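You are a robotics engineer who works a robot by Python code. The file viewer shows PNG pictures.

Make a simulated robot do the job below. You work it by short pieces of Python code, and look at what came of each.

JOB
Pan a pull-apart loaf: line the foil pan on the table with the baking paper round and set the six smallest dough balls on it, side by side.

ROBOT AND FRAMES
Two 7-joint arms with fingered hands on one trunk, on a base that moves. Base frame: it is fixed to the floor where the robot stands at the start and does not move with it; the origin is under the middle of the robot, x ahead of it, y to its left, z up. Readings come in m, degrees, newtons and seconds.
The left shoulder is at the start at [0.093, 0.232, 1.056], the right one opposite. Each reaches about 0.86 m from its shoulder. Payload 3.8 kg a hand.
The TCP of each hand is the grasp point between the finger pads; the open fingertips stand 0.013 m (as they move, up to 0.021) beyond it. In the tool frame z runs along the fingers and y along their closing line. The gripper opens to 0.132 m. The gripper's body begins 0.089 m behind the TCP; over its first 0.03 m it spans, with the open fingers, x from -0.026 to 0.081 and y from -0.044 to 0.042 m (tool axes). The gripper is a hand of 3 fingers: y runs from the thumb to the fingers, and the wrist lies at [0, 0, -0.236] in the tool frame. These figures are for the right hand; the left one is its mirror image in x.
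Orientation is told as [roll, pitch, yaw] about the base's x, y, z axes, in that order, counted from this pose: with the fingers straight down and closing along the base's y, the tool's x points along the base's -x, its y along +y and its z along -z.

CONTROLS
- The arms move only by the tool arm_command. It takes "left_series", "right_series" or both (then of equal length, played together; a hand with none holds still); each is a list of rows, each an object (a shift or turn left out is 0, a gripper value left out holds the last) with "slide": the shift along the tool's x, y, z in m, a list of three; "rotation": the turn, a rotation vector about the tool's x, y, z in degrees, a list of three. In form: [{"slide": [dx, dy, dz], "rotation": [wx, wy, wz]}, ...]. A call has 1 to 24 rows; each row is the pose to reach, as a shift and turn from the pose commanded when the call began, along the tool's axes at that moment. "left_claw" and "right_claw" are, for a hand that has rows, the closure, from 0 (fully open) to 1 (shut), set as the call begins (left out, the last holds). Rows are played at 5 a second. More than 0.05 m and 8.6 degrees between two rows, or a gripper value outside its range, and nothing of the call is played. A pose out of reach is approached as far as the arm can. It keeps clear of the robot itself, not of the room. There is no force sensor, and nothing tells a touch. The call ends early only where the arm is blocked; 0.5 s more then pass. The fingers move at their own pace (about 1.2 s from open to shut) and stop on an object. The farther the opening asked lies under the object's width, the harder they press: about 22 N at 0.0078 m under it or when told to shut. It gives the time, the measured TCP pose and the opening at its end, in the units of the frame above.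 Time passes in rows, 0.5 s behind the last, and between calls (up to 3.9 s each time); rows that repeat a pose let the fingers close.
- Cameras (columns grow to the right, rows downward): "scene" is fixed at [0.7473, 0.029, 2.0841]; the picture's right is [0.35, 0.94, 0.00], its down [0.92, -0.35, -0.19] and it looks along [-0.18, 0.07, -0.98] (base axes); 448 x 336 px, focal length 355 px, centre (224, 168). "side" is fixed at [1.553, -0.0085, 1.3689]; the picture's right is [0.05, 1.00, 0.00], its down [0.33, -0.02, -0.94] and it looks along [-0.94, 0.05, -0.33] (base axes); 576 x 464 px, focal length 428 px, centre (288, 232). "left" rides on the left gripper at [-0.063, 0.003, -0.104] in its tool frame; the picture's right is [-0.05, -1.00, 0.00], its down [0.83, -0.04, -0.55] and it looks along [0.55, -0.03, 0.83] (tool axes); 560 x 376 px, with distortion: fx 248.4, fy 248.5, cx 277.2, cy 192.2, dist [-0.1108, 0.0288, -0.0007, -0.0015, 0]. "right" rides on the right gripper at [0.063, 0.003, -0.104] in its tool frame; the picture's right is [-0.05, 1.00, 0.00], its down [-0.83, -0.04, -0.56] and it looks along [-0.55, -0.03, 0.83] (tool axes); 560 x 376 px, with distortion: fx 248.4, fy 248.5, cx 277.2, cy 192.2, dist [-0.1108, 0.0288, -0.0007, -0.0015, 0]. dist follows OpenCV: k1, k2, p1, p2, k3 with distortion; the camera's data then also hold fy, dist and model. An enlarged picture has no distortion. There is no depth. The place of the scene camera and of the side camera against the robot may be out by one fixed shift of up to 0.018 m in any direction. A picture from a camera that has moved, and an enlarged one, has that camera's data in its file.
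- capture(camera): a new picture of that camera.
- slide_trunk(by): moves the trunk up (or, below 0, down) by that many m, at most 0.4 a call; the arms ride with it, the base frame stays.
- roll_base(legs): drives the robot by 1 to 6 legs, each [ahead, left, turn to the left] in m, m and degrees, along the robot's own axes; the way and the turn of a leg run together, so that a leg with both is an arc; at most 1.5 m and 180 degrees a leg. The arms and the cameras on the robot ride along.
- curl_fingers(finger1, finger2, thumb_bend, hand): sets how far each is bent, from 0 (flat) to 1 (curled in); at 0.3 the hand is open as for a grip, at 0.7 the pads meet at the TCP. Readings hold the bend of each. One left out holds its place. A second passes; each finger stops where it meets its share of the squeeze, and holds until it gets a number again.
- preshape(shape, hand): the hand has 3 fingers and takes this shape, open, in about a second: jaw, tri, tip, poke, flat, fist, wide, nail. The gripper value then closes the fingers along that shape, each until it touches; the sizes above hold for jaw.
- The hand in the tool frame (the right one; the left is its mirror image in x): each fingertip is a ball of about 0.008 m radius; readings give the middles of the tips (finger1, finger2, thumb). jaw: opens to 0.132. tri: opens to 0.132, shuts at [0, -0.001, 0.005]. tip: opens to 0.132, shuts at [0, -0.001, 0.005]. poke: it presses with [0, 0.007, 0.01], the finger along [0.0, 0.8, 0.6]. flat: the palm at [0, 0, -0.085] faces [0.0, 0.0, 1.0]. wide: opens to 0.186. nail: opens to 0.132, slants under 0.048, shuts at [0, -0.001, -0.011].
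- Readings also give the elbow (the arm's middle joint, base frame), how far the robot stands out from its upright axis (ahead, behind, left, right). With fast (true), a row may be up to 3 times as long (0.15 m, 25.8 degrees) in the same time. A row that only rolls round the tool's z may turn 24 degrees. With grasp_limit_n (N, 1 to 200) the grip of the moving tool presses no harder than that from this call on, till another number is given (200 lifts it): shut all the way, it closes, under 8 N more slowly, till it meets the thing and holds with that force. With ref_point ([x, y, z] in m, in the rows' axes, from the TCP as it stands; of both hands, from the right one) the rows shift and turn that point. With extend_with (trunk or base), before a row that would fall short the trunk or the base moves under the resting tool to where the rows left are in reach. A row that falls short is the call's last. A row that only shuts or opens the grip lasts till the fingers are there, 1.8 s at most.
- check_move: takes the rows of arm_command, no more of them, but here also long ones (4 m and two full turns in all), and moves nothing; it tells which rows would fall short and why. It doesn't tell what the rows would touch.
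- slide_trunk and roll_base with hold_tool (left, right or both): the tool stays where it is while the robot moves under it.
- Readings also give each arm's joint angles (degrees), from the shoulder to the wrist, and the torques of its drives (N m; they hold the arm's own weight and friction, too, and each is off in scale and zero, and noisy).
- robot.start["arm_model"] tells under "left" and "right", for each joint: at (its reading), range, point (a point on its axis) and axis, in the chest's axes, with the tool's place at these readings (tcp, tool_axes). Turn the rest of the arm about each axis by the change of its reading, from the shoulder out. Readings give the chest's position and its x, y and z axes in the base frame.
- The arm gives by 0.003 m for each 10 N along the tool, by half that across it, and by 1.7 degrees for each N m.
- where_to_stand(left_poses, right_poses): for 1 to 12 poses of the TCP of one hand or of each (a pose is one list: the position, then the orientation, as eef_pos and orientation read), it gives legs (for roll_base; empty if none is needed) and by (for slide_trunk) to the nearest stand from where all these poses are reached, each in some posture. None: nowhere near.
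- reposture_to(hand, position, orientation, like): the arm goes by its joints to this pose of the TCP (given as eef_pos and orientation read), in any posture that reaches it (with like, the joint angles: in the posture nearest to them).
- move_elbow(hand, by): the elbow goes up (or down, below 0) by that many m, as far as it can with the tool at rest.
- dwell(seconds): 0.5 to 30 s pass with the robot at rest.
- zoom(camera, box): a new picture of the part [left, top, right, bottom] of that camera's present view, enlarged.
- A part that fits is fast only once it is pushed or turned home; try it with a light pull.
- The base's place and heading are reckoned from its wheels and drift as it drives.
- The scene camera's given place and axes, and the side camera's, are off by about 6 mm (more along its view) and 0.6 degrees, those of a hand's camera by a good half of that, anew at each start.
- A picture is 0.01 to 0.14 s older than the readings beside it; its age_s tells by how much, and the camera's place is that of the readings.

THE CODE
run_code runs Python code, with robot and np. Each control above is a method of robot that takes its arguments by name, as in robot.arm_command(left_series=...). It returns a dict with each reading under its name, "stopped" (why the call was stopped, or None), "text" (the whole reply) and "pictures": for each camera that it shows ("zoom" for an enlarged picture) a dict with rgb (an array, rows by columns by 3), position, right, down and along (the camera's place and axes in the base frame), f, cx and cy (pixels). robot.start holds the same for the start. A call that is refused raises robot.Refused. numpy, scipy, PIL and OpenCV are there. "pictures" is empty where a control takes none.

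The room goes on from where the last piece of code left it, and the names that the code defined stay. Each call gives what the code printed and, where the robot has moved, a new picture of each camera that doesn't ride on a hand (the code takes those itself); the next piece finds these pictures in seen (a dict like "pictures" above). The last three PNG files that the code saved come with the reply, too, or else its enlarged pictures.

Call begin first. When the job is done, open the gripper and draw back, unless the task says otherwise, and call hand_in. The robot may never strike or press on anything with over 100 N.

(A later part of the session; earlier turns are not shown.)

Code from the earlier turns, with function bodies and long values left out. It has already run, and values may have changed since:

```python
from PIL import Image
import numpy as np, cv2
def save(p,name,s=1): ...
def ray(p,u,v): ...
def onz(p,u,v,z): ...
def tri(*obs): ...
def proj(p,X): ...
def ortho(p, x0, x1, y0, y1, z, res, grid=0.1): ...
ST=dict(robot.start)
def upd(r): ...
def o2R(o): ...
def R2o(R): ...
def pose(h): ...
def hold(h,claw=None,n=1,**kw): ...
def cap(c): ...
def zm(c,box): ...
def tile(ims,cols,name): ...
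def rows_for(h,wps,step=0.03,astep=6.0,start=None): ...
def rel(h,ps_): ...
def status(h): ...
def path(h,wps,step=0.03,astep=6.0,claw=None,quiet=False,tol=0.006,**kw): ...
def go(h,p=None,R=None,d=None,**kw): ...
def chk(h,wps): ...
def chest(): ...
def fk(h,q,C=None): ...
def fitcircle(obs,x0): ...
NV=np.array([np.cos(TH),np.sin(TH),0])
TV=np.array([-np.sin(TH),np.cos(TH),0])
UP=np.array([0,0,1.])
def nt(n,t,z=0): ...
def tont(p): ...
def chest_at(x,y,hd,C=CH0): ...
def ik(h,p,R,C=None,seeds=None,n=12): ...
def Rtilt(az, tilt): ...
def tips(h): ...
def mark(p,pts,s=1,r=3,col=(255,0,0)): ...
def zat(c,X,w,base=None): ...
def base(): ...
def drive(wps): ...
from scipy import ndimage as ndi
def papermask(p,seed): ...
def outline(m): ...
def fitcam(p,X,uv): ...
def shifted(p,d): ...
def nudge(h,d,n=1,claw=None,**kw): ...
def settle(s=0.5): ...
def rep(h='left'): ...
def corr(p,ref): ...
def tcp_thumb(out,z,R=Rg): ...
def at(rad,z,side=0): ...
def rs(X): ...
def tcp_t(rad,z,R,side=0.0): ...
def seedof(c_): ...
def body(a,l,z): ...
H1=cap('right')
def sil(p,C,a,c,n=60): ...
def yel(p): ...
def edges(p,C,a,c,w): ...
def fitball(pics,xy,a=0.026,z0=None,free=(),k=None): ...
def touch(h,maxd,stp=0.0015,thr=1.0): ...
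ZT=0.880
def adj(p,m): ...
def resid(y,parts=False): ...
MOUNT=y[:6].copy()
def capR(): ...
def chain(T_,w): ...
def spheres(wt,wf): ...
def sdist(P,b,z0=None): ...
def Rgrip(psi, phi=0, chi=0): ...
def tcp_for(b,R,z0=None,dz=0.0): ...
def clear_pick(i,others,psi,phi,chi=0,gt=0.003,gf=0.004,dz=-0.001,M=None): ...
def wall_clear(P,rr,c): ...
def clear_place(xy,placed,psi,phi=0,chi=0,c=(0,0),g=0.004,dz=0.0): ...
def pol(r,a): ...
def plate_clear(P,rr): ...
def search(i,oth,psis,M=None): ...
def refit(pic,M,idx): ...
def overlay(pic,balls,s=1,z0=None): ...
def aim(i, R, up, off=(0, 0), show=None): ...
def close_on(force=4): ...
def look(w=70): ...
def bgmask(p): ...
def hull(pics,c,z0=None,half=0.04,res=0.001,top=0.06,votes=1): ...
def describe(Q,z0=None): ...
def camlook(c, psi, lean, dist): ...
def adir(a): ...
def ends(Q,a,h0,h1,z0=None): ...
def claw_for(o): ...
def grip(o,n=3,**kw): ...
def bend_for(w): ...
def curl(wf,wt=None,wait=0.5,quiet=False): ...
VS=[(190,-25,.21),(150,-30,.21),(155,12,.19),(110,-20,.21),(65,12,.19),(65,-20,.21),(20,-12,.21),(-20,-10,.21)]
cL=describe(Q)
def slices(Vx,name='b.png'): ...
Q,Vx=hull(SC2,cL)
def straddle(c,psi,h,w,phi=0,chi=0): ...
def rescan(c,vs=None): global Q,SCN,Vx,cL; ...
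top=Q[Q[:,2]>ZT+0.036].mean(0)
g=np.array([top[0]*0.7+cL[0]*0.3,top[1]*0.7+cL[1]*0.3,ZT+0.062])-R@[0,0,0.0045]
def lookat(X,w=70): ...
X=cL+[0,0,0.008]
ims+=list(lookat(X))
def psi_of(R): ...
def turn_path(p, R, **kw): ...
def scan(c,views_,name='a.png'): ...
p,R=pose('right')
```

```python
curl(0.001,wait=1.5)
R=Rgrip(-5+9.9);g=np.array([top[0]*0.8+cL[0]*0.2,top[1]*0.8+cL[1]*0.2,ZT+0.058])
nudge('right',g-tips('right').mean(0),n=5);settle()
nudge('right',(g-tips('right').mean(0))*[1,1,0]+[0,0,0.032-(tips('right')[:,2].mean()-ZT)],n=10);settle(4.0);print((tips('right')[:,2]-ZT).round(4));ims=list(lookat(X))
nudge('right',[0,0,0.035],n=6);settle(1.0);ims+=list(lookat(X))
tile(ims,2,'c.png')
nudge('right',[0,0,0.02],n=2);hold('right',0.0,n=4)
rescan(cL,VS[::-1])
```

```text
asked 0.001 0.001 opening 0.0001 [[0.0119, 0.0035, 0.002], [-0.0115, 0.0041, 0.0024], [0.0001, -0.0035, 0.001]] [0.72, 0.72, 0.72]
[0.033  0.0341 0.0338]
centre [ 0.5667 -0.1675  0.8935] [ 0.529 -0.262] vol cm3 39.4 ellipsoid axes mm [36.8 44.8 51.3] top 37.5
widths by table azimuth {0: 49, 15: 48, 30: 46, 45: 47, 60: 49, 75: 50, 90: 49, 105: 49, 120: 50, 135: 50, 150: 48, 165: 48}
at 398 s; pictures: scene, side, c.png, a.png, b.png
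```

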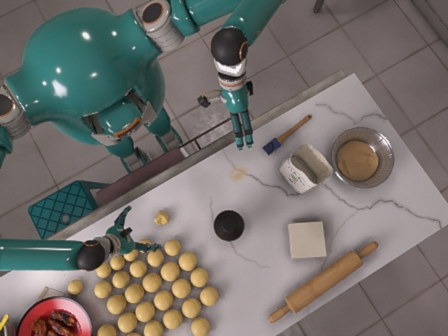

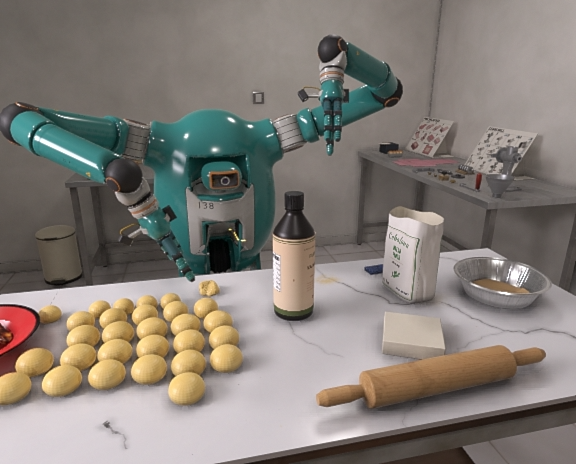

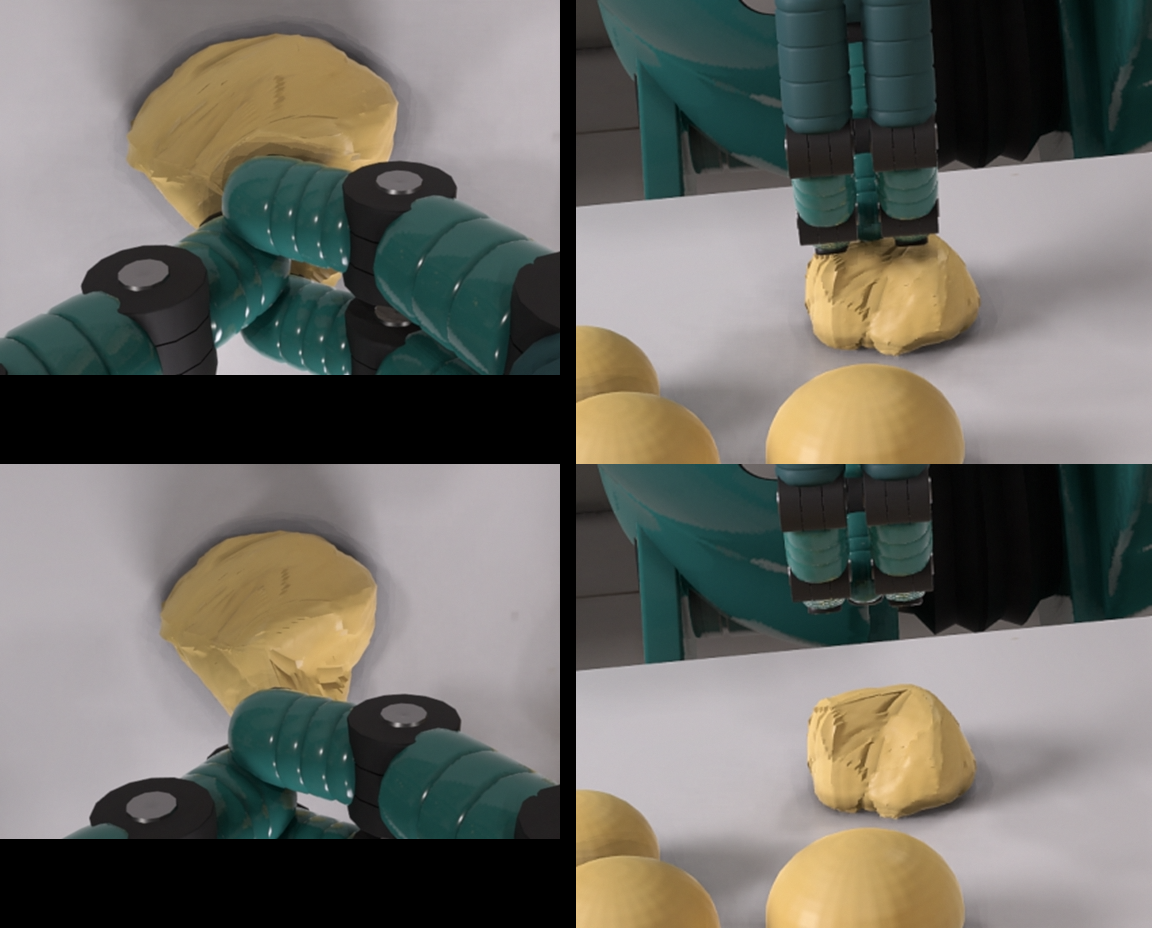

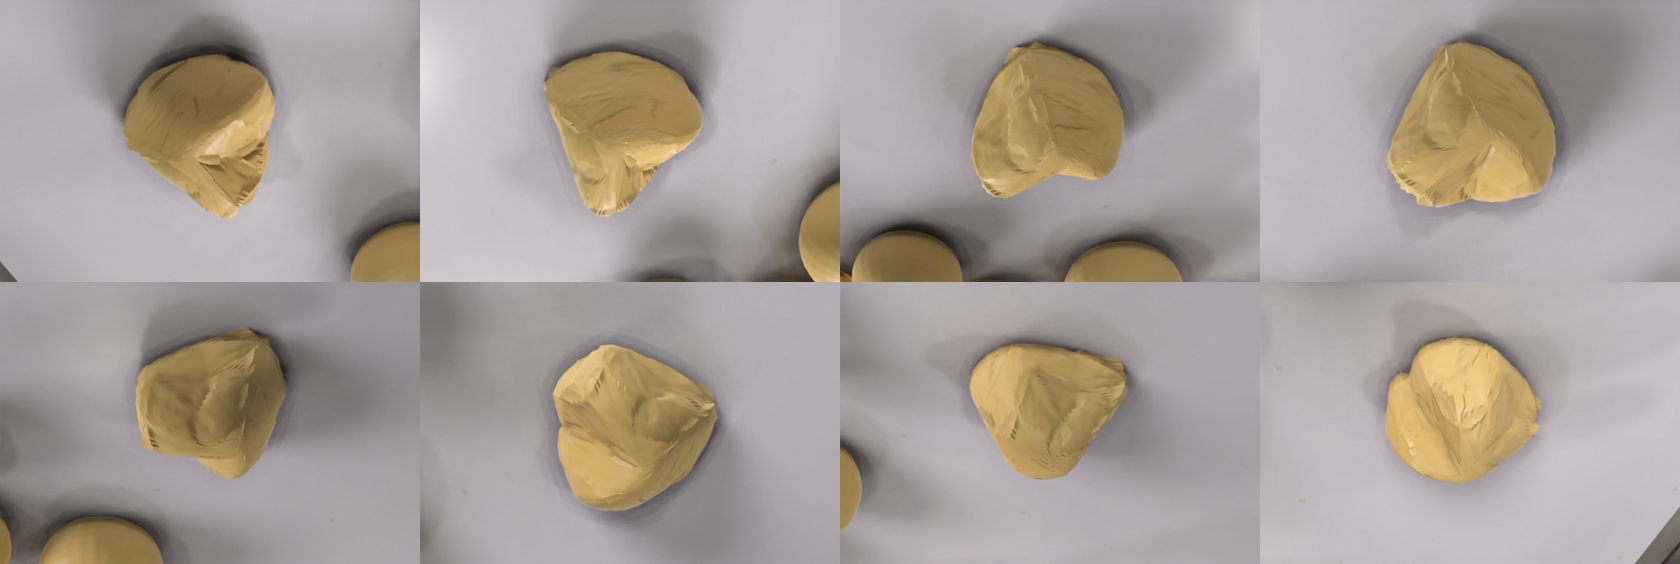

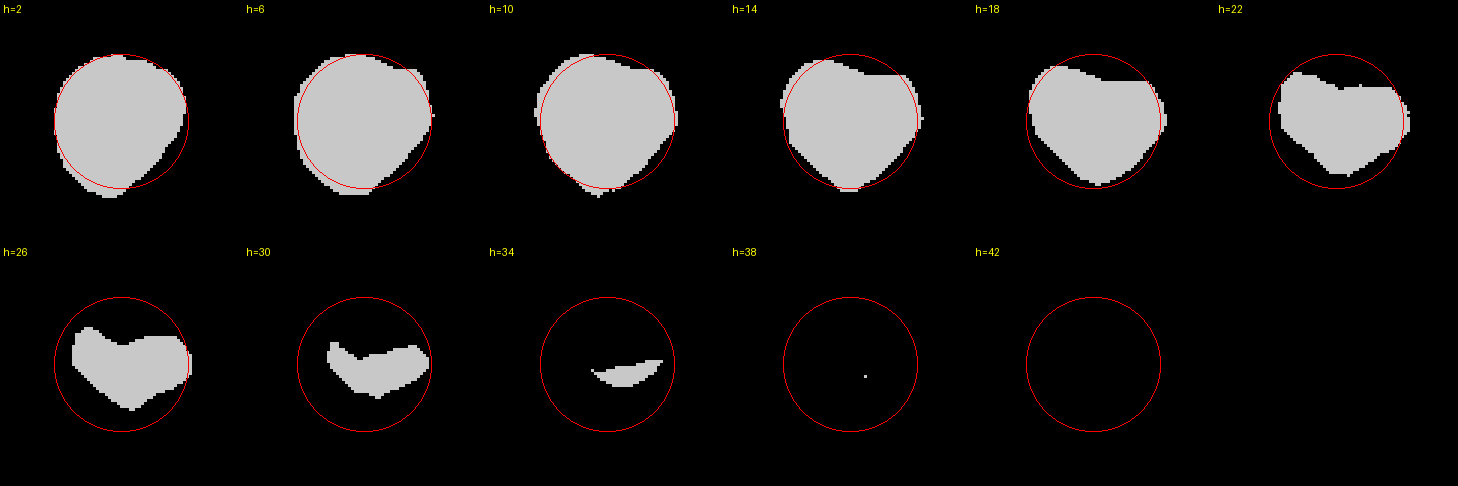

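```python
def straddle(c,psi,h,w,phi=0,chi=0):
    R=Rgrip(psi+9.9,phi,chi);g=np.array([c[0],c[1],ZT+h])-R@[0,0,0.0045]
    if pose('right')[0][2]<0.955: nudge('right',[0,0,0.965-pose('right')[0][2]],n=4)
    turn_path(g+[0,0,0.07],R,claw=claw_for(2*w-0.0168),astep=8,quiet=True,grasp_limit_n=20);settle()
    nudge('right',g+[0,0,0.03]-pose('right')[0],n=3)
    nudge('right',g-pose('right')[0],n=5);print('tips h',(tips('right')[:,2]-ZT).round(4),'err',(pose('right')[0]-g).round(4))
straddle(cL+[-0.003,0.002,0],-14,0.013,0.041,phi=-2)
ims=list(look())
for w in (0.027,0.023):
    curl(w,wait=1.5);ims+=list(look())
tile(ims,2,'a.png')
```

```text
tips h [0.0129 0.0144 0.012 ] err [ 0.0006 -0.0005  0.0004]
asked 0.027 0.027 opening 0.0435 [[0.0119, 0.028, 0.0064], [-0.0125, 0.0284, 0.0054], [0.0, -0.0293, 0.0039]] [0.58, 0.58, 0.58]
asked 0.023 0.023 opening 0.0365 [[0.0119, 0.0242, 0.0052], [-0.0125, 0.0241, 0.0066], [-0.0004, -0.0265, 0.0051]] [0.6, 0.6, 0.61]
at 412 s; pictures: scene, side, a.png
```

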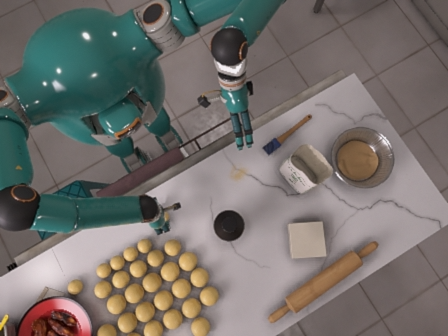

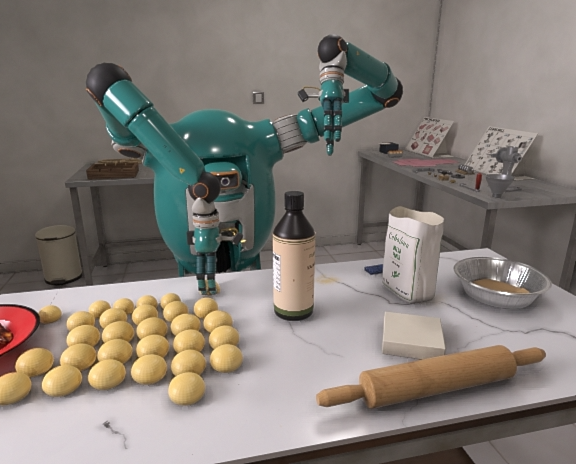

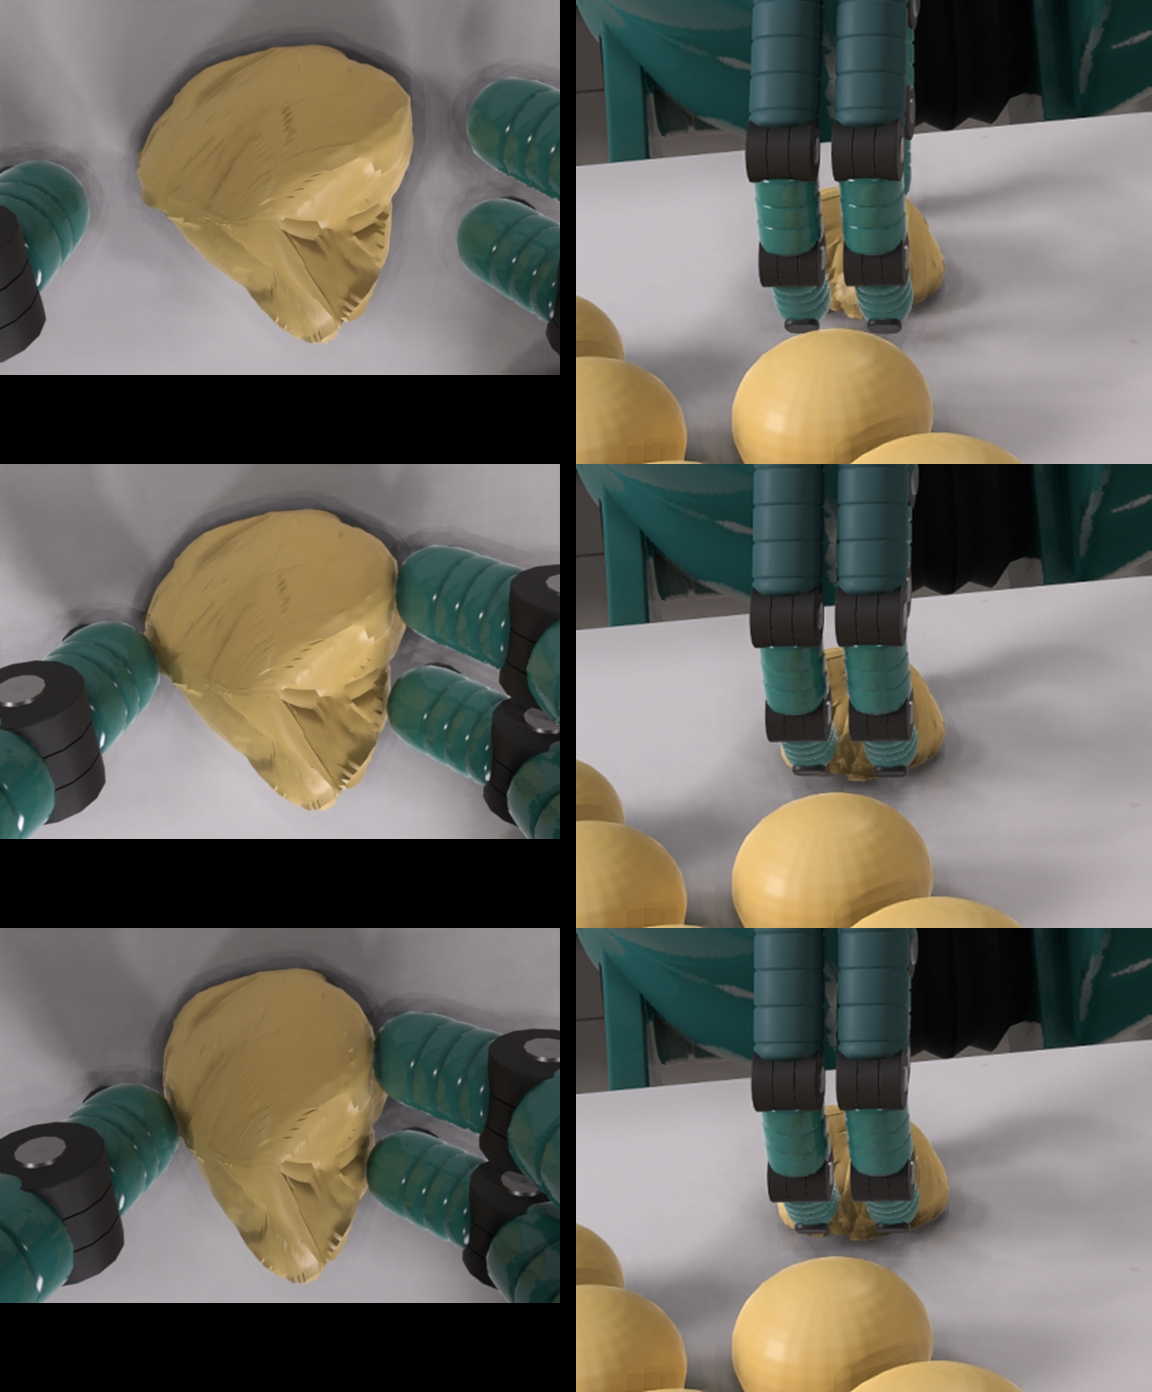

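```python
curl(0.032,wait=0.3);curl(0.040,wait=1.0)
nudge('right',[0,0,0.06],n=6)
rescan(cL,[(-20,-10,.21),(20,-12,.21),(65,12,.19),(110,-20,.21),(155,12,.19),(160,-30,.21)])
```

```text
Traceback (most recent call last):
  File "code84", line 2, in <module>
    curl(0.032,wait=0.3);curl(0.040,wait=1.0)
    ~~~~^^^^^^^^^^^^^^^^
  File "code71", line 6, in curl
    if wait: settle(wait)
             ~~~~~~^^^^^^
  File "code24", line 7, in settle
    def settle(s=0.5): return upd(robot.dwell(seconds=s))
                                  ~~~~~~~~~~~^^^^^^^^^^^
Refused: 0.3 is not a number from 0.5 to 30
at 413 s; pictures: scene, side
```

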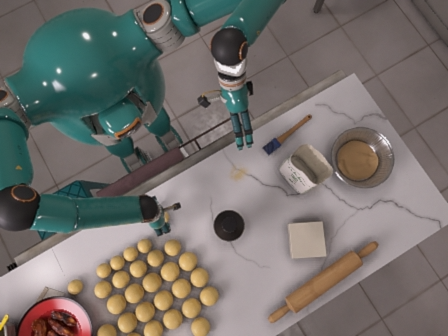

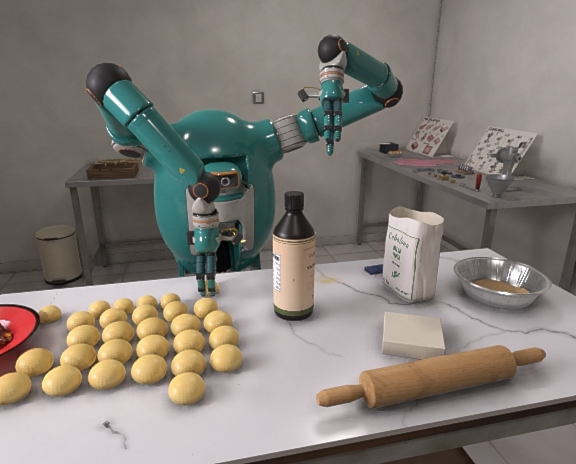

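```python
curl(0.040,wait=1.0)
nudge('right',[0,0,0.06],n=6)
VQ=[(-20,-10,.21),(20,-12,.21),(65,12,.19),(110,-20,.21),(155,12,.19),(160,-30,.21)]
rescan(cL,VQ)
```

```text
asked 0.04 0.04 opening 0.0651 [[0.0123, 0.0393, 0.0046], [-0.0125, 0.0395, 0.0068], [-0.0003, -0.0399, 0.0048]] [0.51, 0.51, 0.52]
centre [ 0.5654 -0.1678  0.8949] [ 0.528 -0.263] vol cm3 40.5 ellipsoid axes mm [39.8 41.2 51.9] top 40.5
widths by table azimuth {0: 44, 15: 44, 30: 45, 45: 48, 60: 51, 75: 50, 90: 49, 105: 48, 120: 48, 135: 47, 150: 44, 165: 43}
at 429 s; pictures: scene, side, a.png, b.png
```

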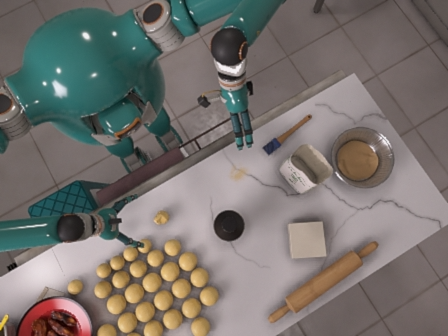

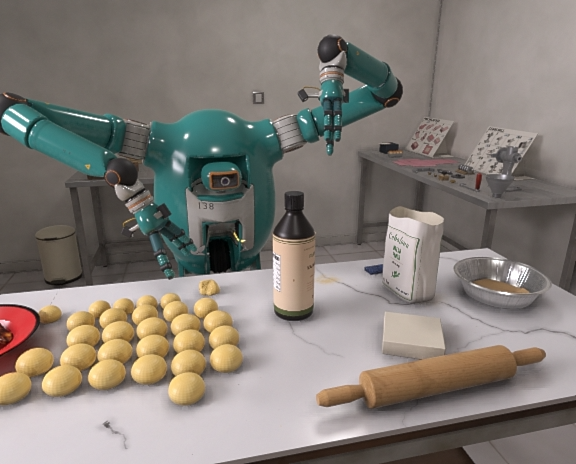

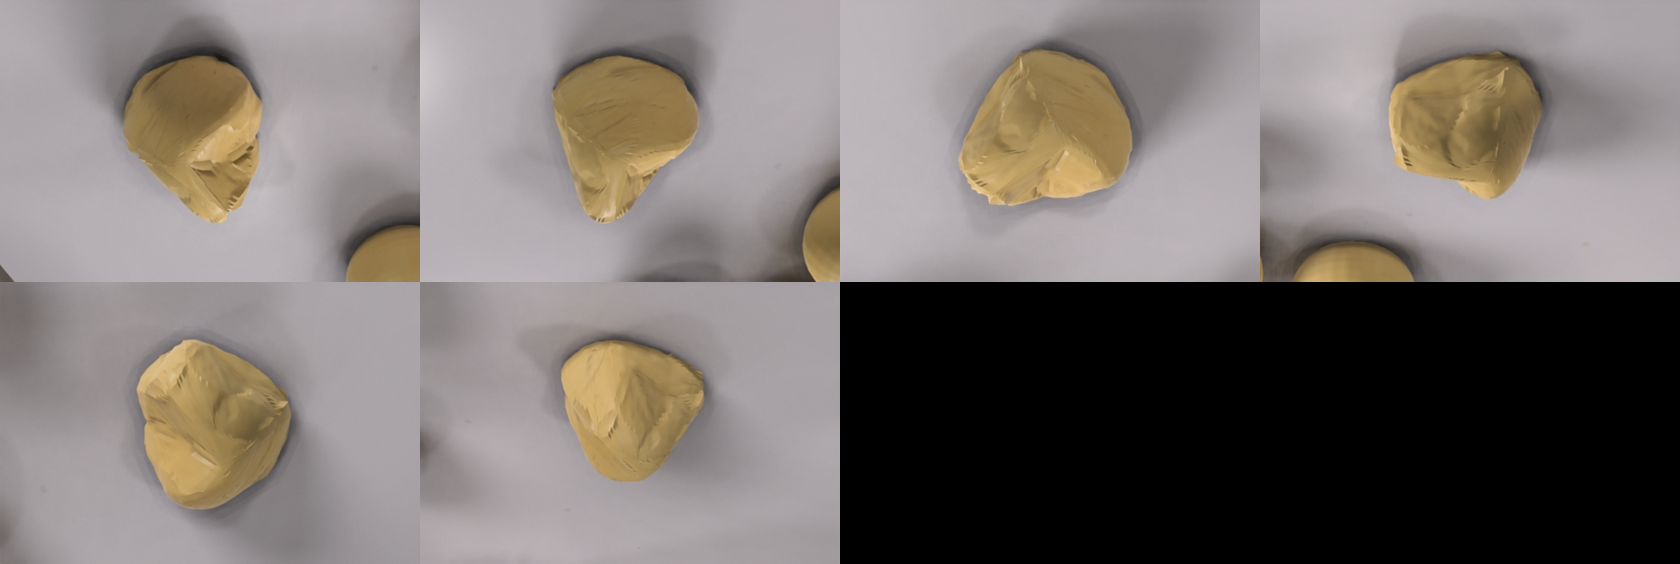

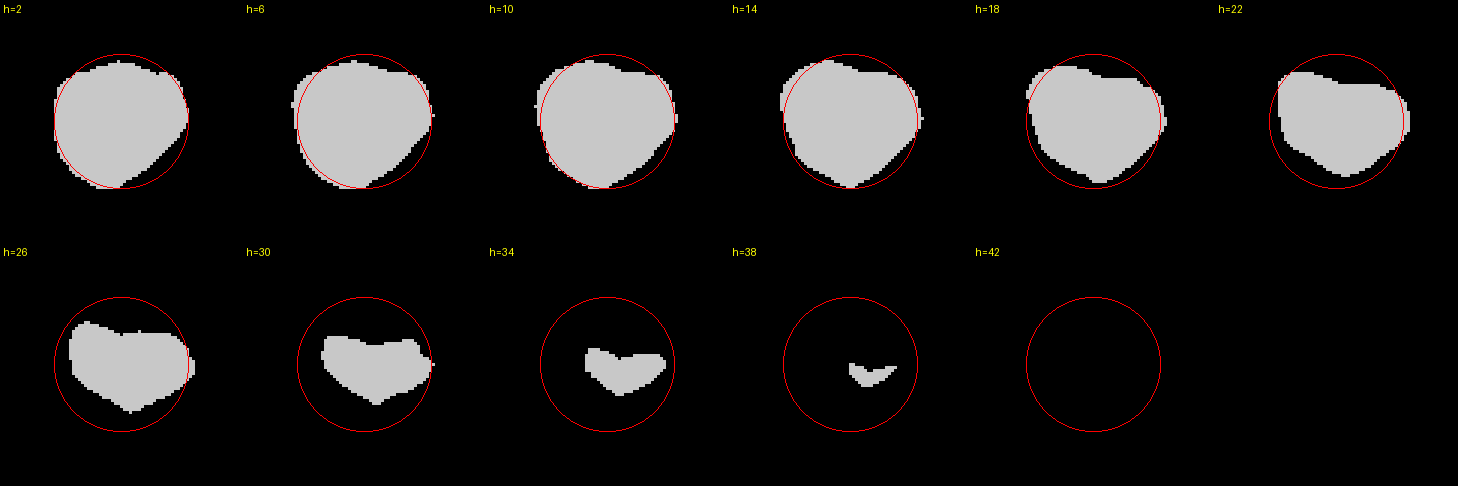

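```python
w_,v_=np.linalg.eigh(np.cov((Q-cL).T));print(v_[:,2])
straddle(cL+[0.0,-0.001,0],78,0.0205,0.040,phi=14)
ims=list(look())
for w in (0.027,0.0235):
    curl(w,wait=1.5);ims+=list(look())
tile(ims,2,'a.png');print((tips('right')[:,2]-ZT).round(4))
```

```text
[-0.06661462 -0.94221329  0.32832393]
tips h [0.0103 0.0103 0.0298] err [ 0.0008 -0.0004 -0.0008]
asked 0.027 0.027 opening 0.0432 [[0.0118, 0.0282, 0.0054], [-0.0119, 0.0285, 0.0052], [-0.0005, -0.0296, 0.0047]] [0.58, 0.58, 0.58]
asked 0.0235 0.0235 opening 0.0357 [[0.0118, 0.0236, 0.0053], [-0.0116, 0.0234, 0.0059], [-0.0005, -0.0258, 0.0052]] [0.6, 0.6, 0.61]
[0.0137 0.0133 0.0256]
at 439 s; pictures: scene, side, a.png
```

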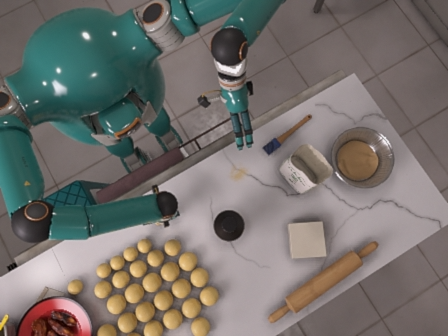

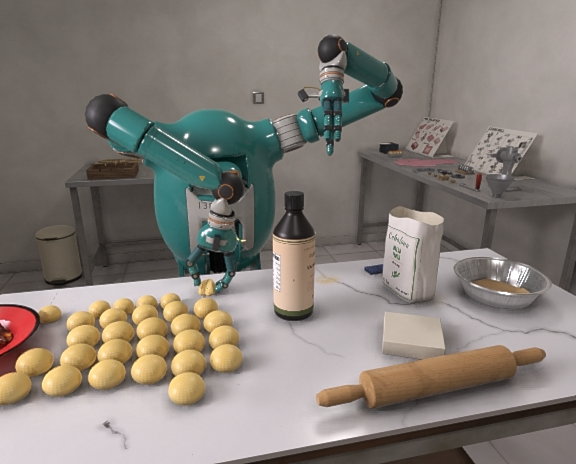

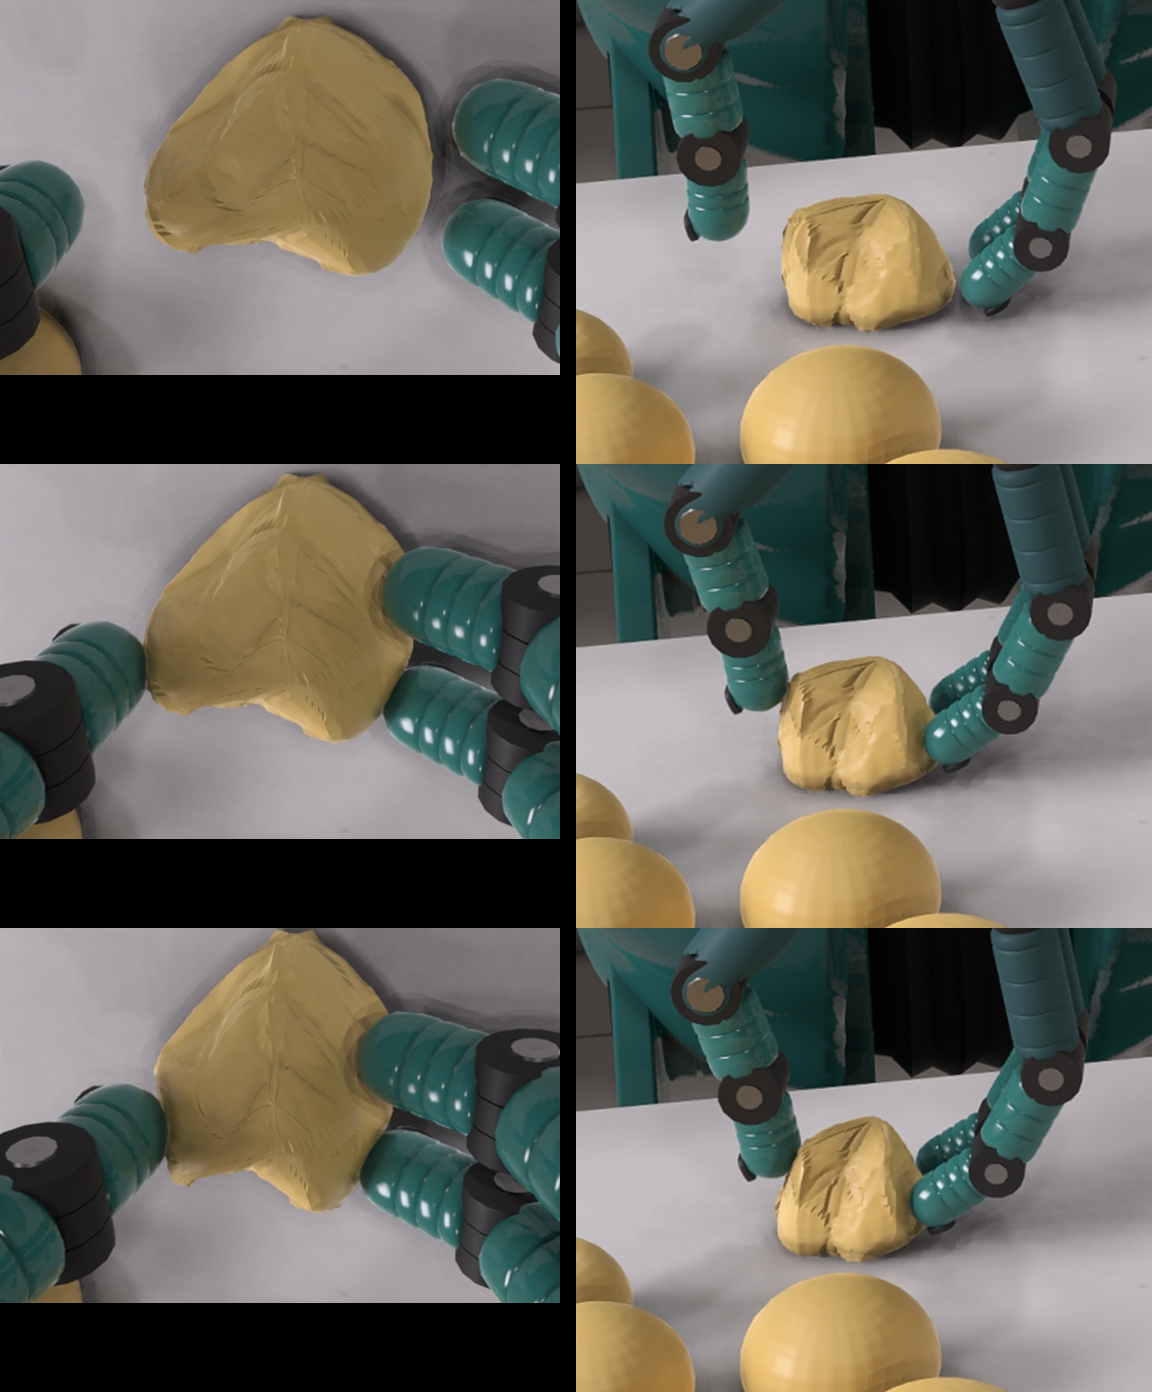

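```python
curl(0.032,wait=0.5);curl(0.038,wait=1.0)
nudge('right',[0,0,0.06],n=6)
rescan(cL,VQ[::-1])
```

```text
asked 0.032 0.032 opening 0.0522 [[0.0125, 0.033, 0.0047], [-0.0122, 0.0319, 0.006], [0.0001, -0.0327, 0.0056]] [0.55, 0.55, 0.56]
asked 0.038 0.038 opening 0.0611 [[0.0115, 0.0365, 0.0051], [-0.0117, 0.0382, 0.0061], [-0.0001, -0.0382, 0.0052]] [0.52, 0.52, 0.53]
centre [ 0.565  -0.1709  0.8939] [ 0.527 -0.265] vol cm3 39.6 ellipsoid axes mm [38.9 43.9 49.4] top 39.5
widths by table azimuth {0: 48, 15: 48, 30: 46, 45: 47, 60: 48, 75: 48, 90: 47, 105: 48, 120: 49, 135: 49, 150: 47, 165: 47}
at 458 s; pictures: scene, side, a.png, b.png
```

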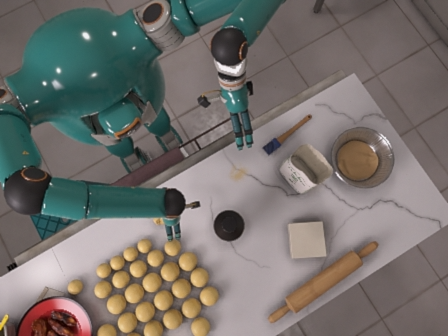

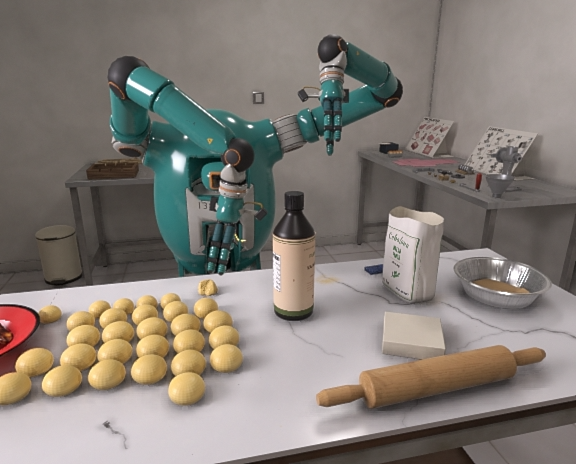

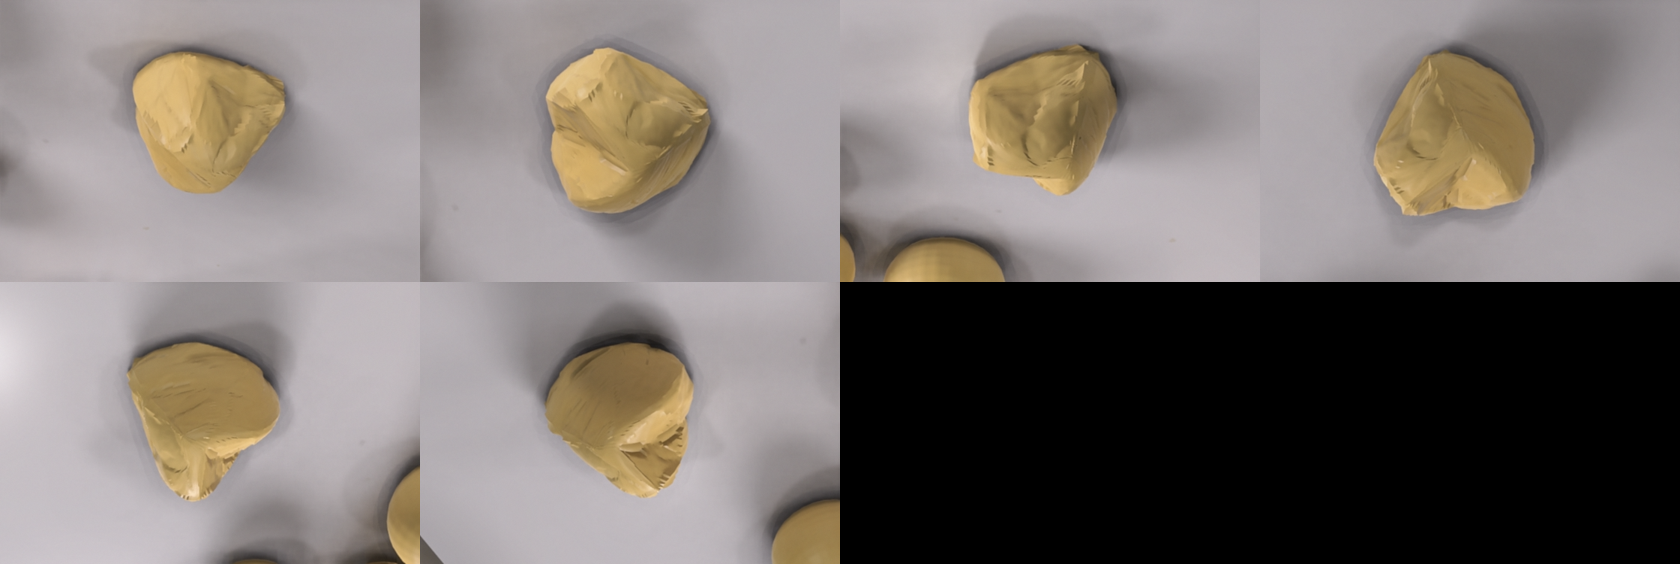

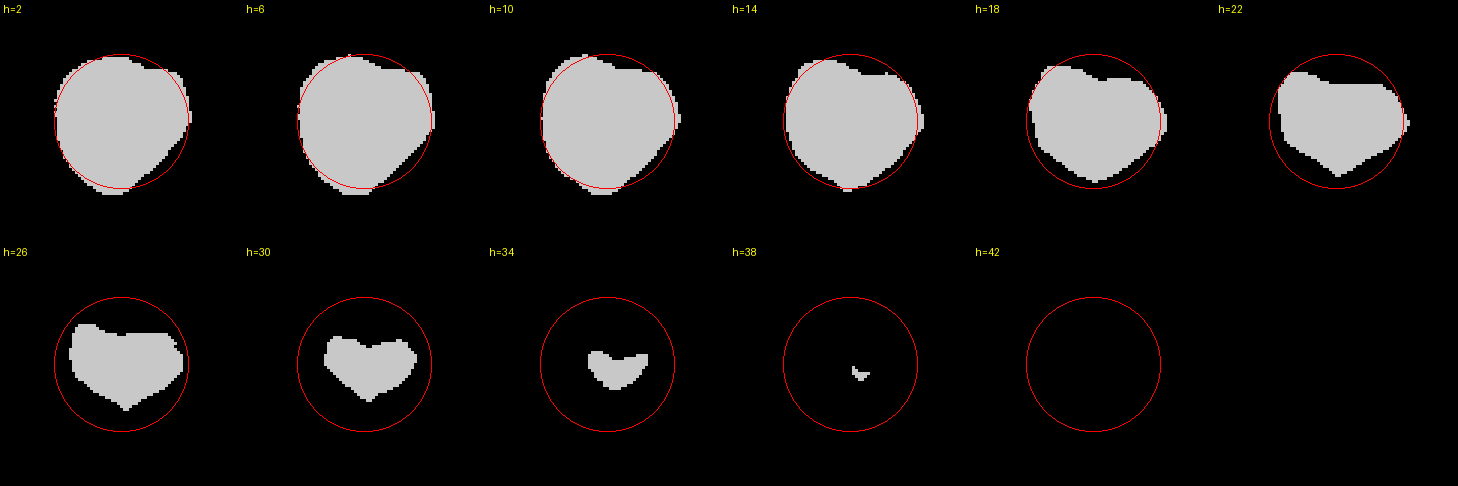

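```python
straddle(cL+adir(38)*0.001,38,0.0112,0.038)
curl(0.029,wait=0.5);curl(0.024,wait=1.0)
ims=list(look())
nudge('right',[0,0,0.012],n=5);settle(0.5);ims+=list(look())
settle(15);ims+=list(look());print(ST['right_fingertips'])
tile(ims,2,'a.png')
```

```text
tips h [0.0099 0.0094 0.0106] err [-0.002   0.0018 -0.0009]
asked 0.029 0.029 opening 0.0471 [[0.0126, 0.03, 0.0051], [-0.0129, 0.0264, 0.0048], [-0.0002, -0.0304, 0.0037]] [0.57, 0.59, 0.57]
asked 0.024 0.024 opening 0.0381 [[0.012, 0.0249, 0.0048], [-0.0114, 0.0252, 0.005], [0.0006, -0.0261, 0.0049]] [0.6, 0.6, 0.6]
[[0.012, 0.0249, 0.0048], [-0.0114, 0.0252, 0.005], [0.0006, -0.0261, 0.0049]]
at 484 s; pictures: scene, side, a.png
```

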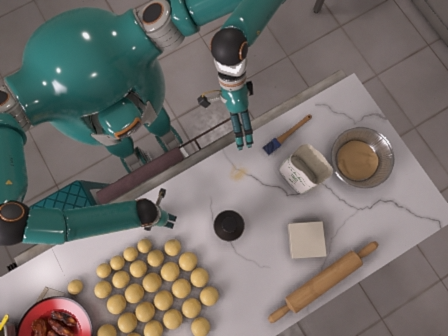

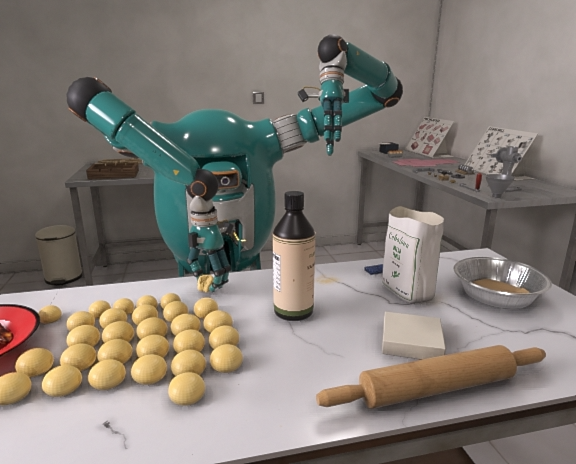

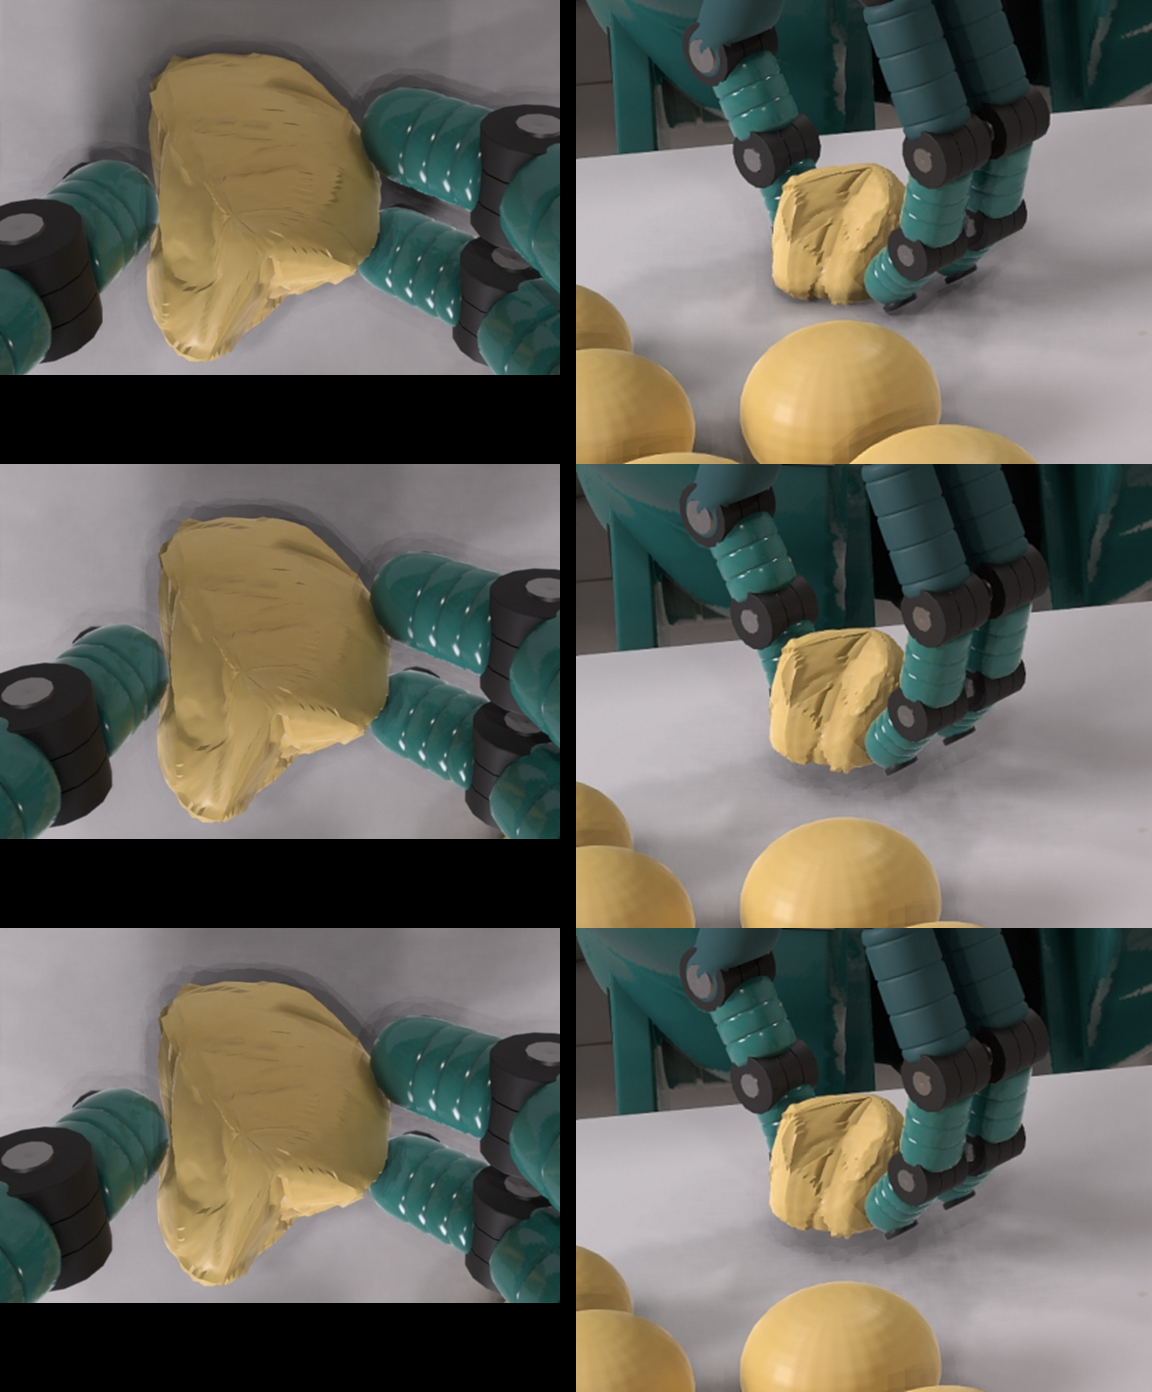

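```python
h1=adj(H1,MOUNT)
for uv in [(345,275),(405,267),(441,330),(303,190),(320,226),(530,160)]: print(uv,tont(onz(h1,uv[0]/2,uv[1]/2,ZT)))
print('bag top',[tont(onz(h1,u/2,v/2,1.078)).tolist() for u,v in [(302,425),(350,403),(395,490),(340,503)]])
print('pan',tont(onz(h1,588/2,352/2,0.884)))
def held(verbose=True):
    p,R=pose('right');c_=capR();Y=yel(c_);u,v=proj(c_,p+R@[0,0,-0.003])[0]
    f=(Y[int(v-28):int(v+28),int(u-28):int(u+28)]>35).mean()
    m=ndi.binary_opening(Y>35,iterations=2);l,n=ndi.label(m);k=l[int(v),int(u)]
    cm=np.round(ndi.center_of_mass(l==k),1) if k else None
    if verbose: print('held frac %.2f'%f,'area',(l==k).sum() if k else 0,'cm',cm)
    return f,c_
held()
RC=Rgrip(90+9.9)
path('right',[(nt(0.522,-0.27,0.925),RC)],step=0.004,astep=3.5);settle();f,c_=held();save(c_,'a.png',1.5)
```

```text
(345, 275) [0.609 0.157]
(405, 267) [0.606 0.221]
(441, 330) [0.688 0.239]
(303, 190) [0.518 0.149]
(320, 226) [0.554 0.151]
(530, 160) [0.512 0.356]
bag top [[0.615, 0.181], [0.595, 0.225], [0.702, 0.225], [0.719, 0.169]]
pan [0.73  0.399]
held frac 0.97 area 5602 cm [179.4 272. ]
right pos [0.5614, -0.1775, 0.9263] ori [0.1, 0.0, 9.9] open 0.0381 q [115.0, 44.1, -110.8, 105.6, 107.2, -57.4, -16.7] elbow [0.5015, -0.4316, 1.3145]
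held frac 0.94 area 5537 cm [179.4 272. ]
at 488 s; pictures: scene, side, a.png
```

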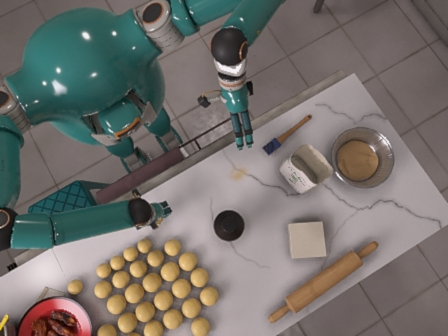

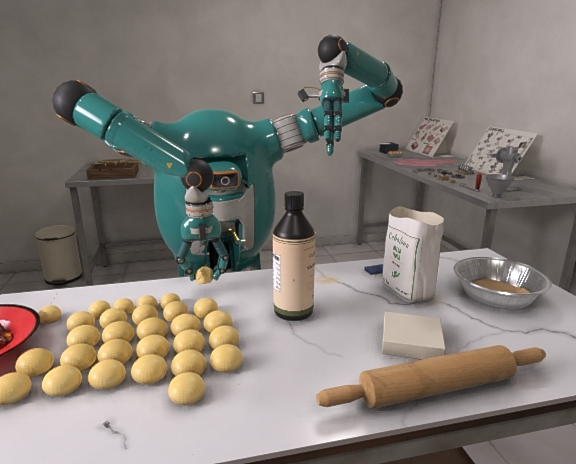

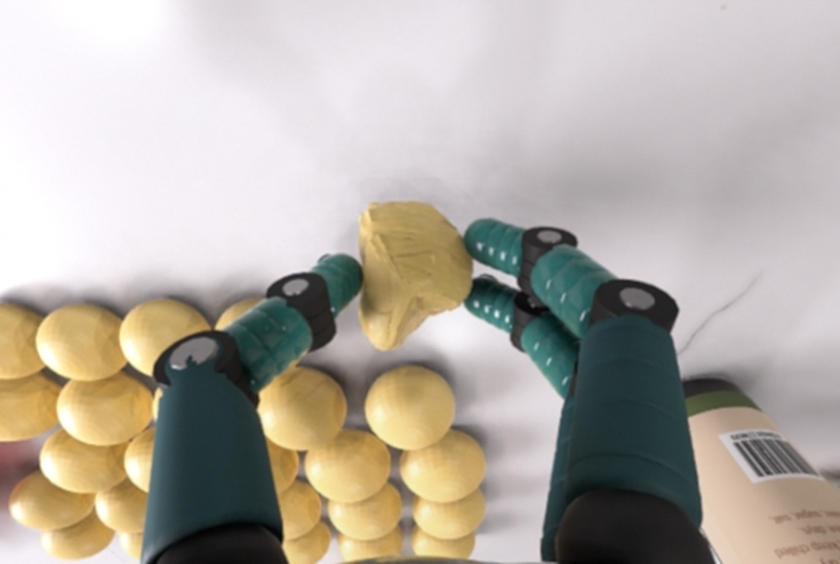

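```python
r=drive([(0.107,0.13,None)]);status('right');f,c_=held();save(c_,'a.png',1.5)
```

```text
base [0.0842 0.1534 8.7   ] [0.109 0.137] t 491.3
right pos [0.5068, 0.1422, 0.9257] ori [0.1, -0.1, 9.7] open 0.0381 q [115.0, 44.0, -110.8, 105.6, 107.1, -57.4, -16.5] elbow [0.4476, -0.1091, 1.3144]
held frac 0.93 area 5678 cm [179.1 271.5]
at 491 s; pictures: scene, side, a.png
```

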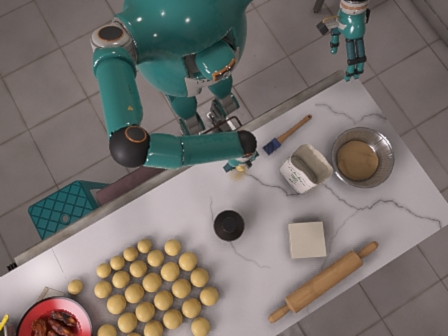

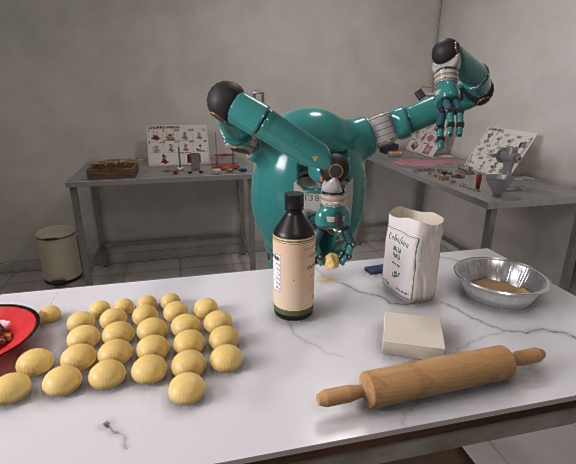

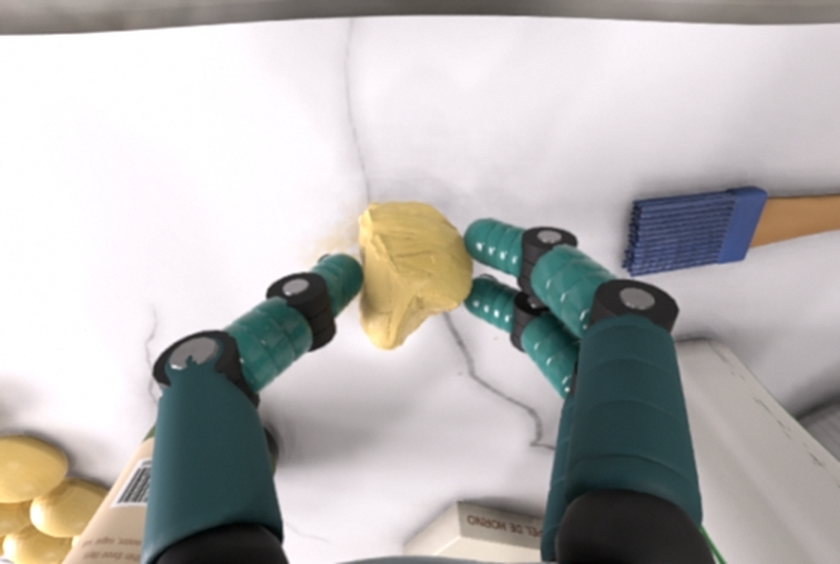

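```python
print('bag base',tont(onz(c_,710/1.5,340/1.5,ZT)),'brush',tont(onz(c_,635/1.5,200/1.5,ZT+.005)),'edge',tont(onz(c_,420/1.5,17/1.5,ZT)),'hand',tont(pose('right')[0]))
r=drive([(0.105,0.58,None)]);held()
go('right',d=[0,0,0.055],step=0.005);held()
r=drive([(0.185,0.60,None)]);print(r['stopped']);status('right');f,c_=held();save(c_,'a.png',1.5)
```

```text
bag base [0.609 0.226] brush [0.515 0.148] edge [0.444 0.057] hand [0.524 0.053]
base [1.000e-03 5.945e-01 8.700e+00] [0.103 0.585] t 496.1
held frac 0.96 area 5592 cm [179.  271.8]
right pos [0.4225, 0.5802, 0.9809] ori [0.1, -0.1, 9.7] open 0.0381 q [119.0, 47.6, -106.7, 106.1, 112.0, -63.5, -18.9] elbow [0.3481, 0.3159, 1.3394]
held frac 0.95 area 5580 cm [179.4 271.7]
base [0.0779 0.6238 8.7   ] [0.184 0.601] t 500.3
None
right pos [0.4992, 0.6078, 0.9817] ori [0.1, -0.2, 9.8] open 0.0381 q [119.0, 47.6, -106.7, 106.1, 112.0, -63.5, -18.9] elbow [0.4319, 0.3439, 1.3366]
held frac 0.96 area 5559 cm [179.  271.7]
at 500 s; pictures: scene, side, a.png
```

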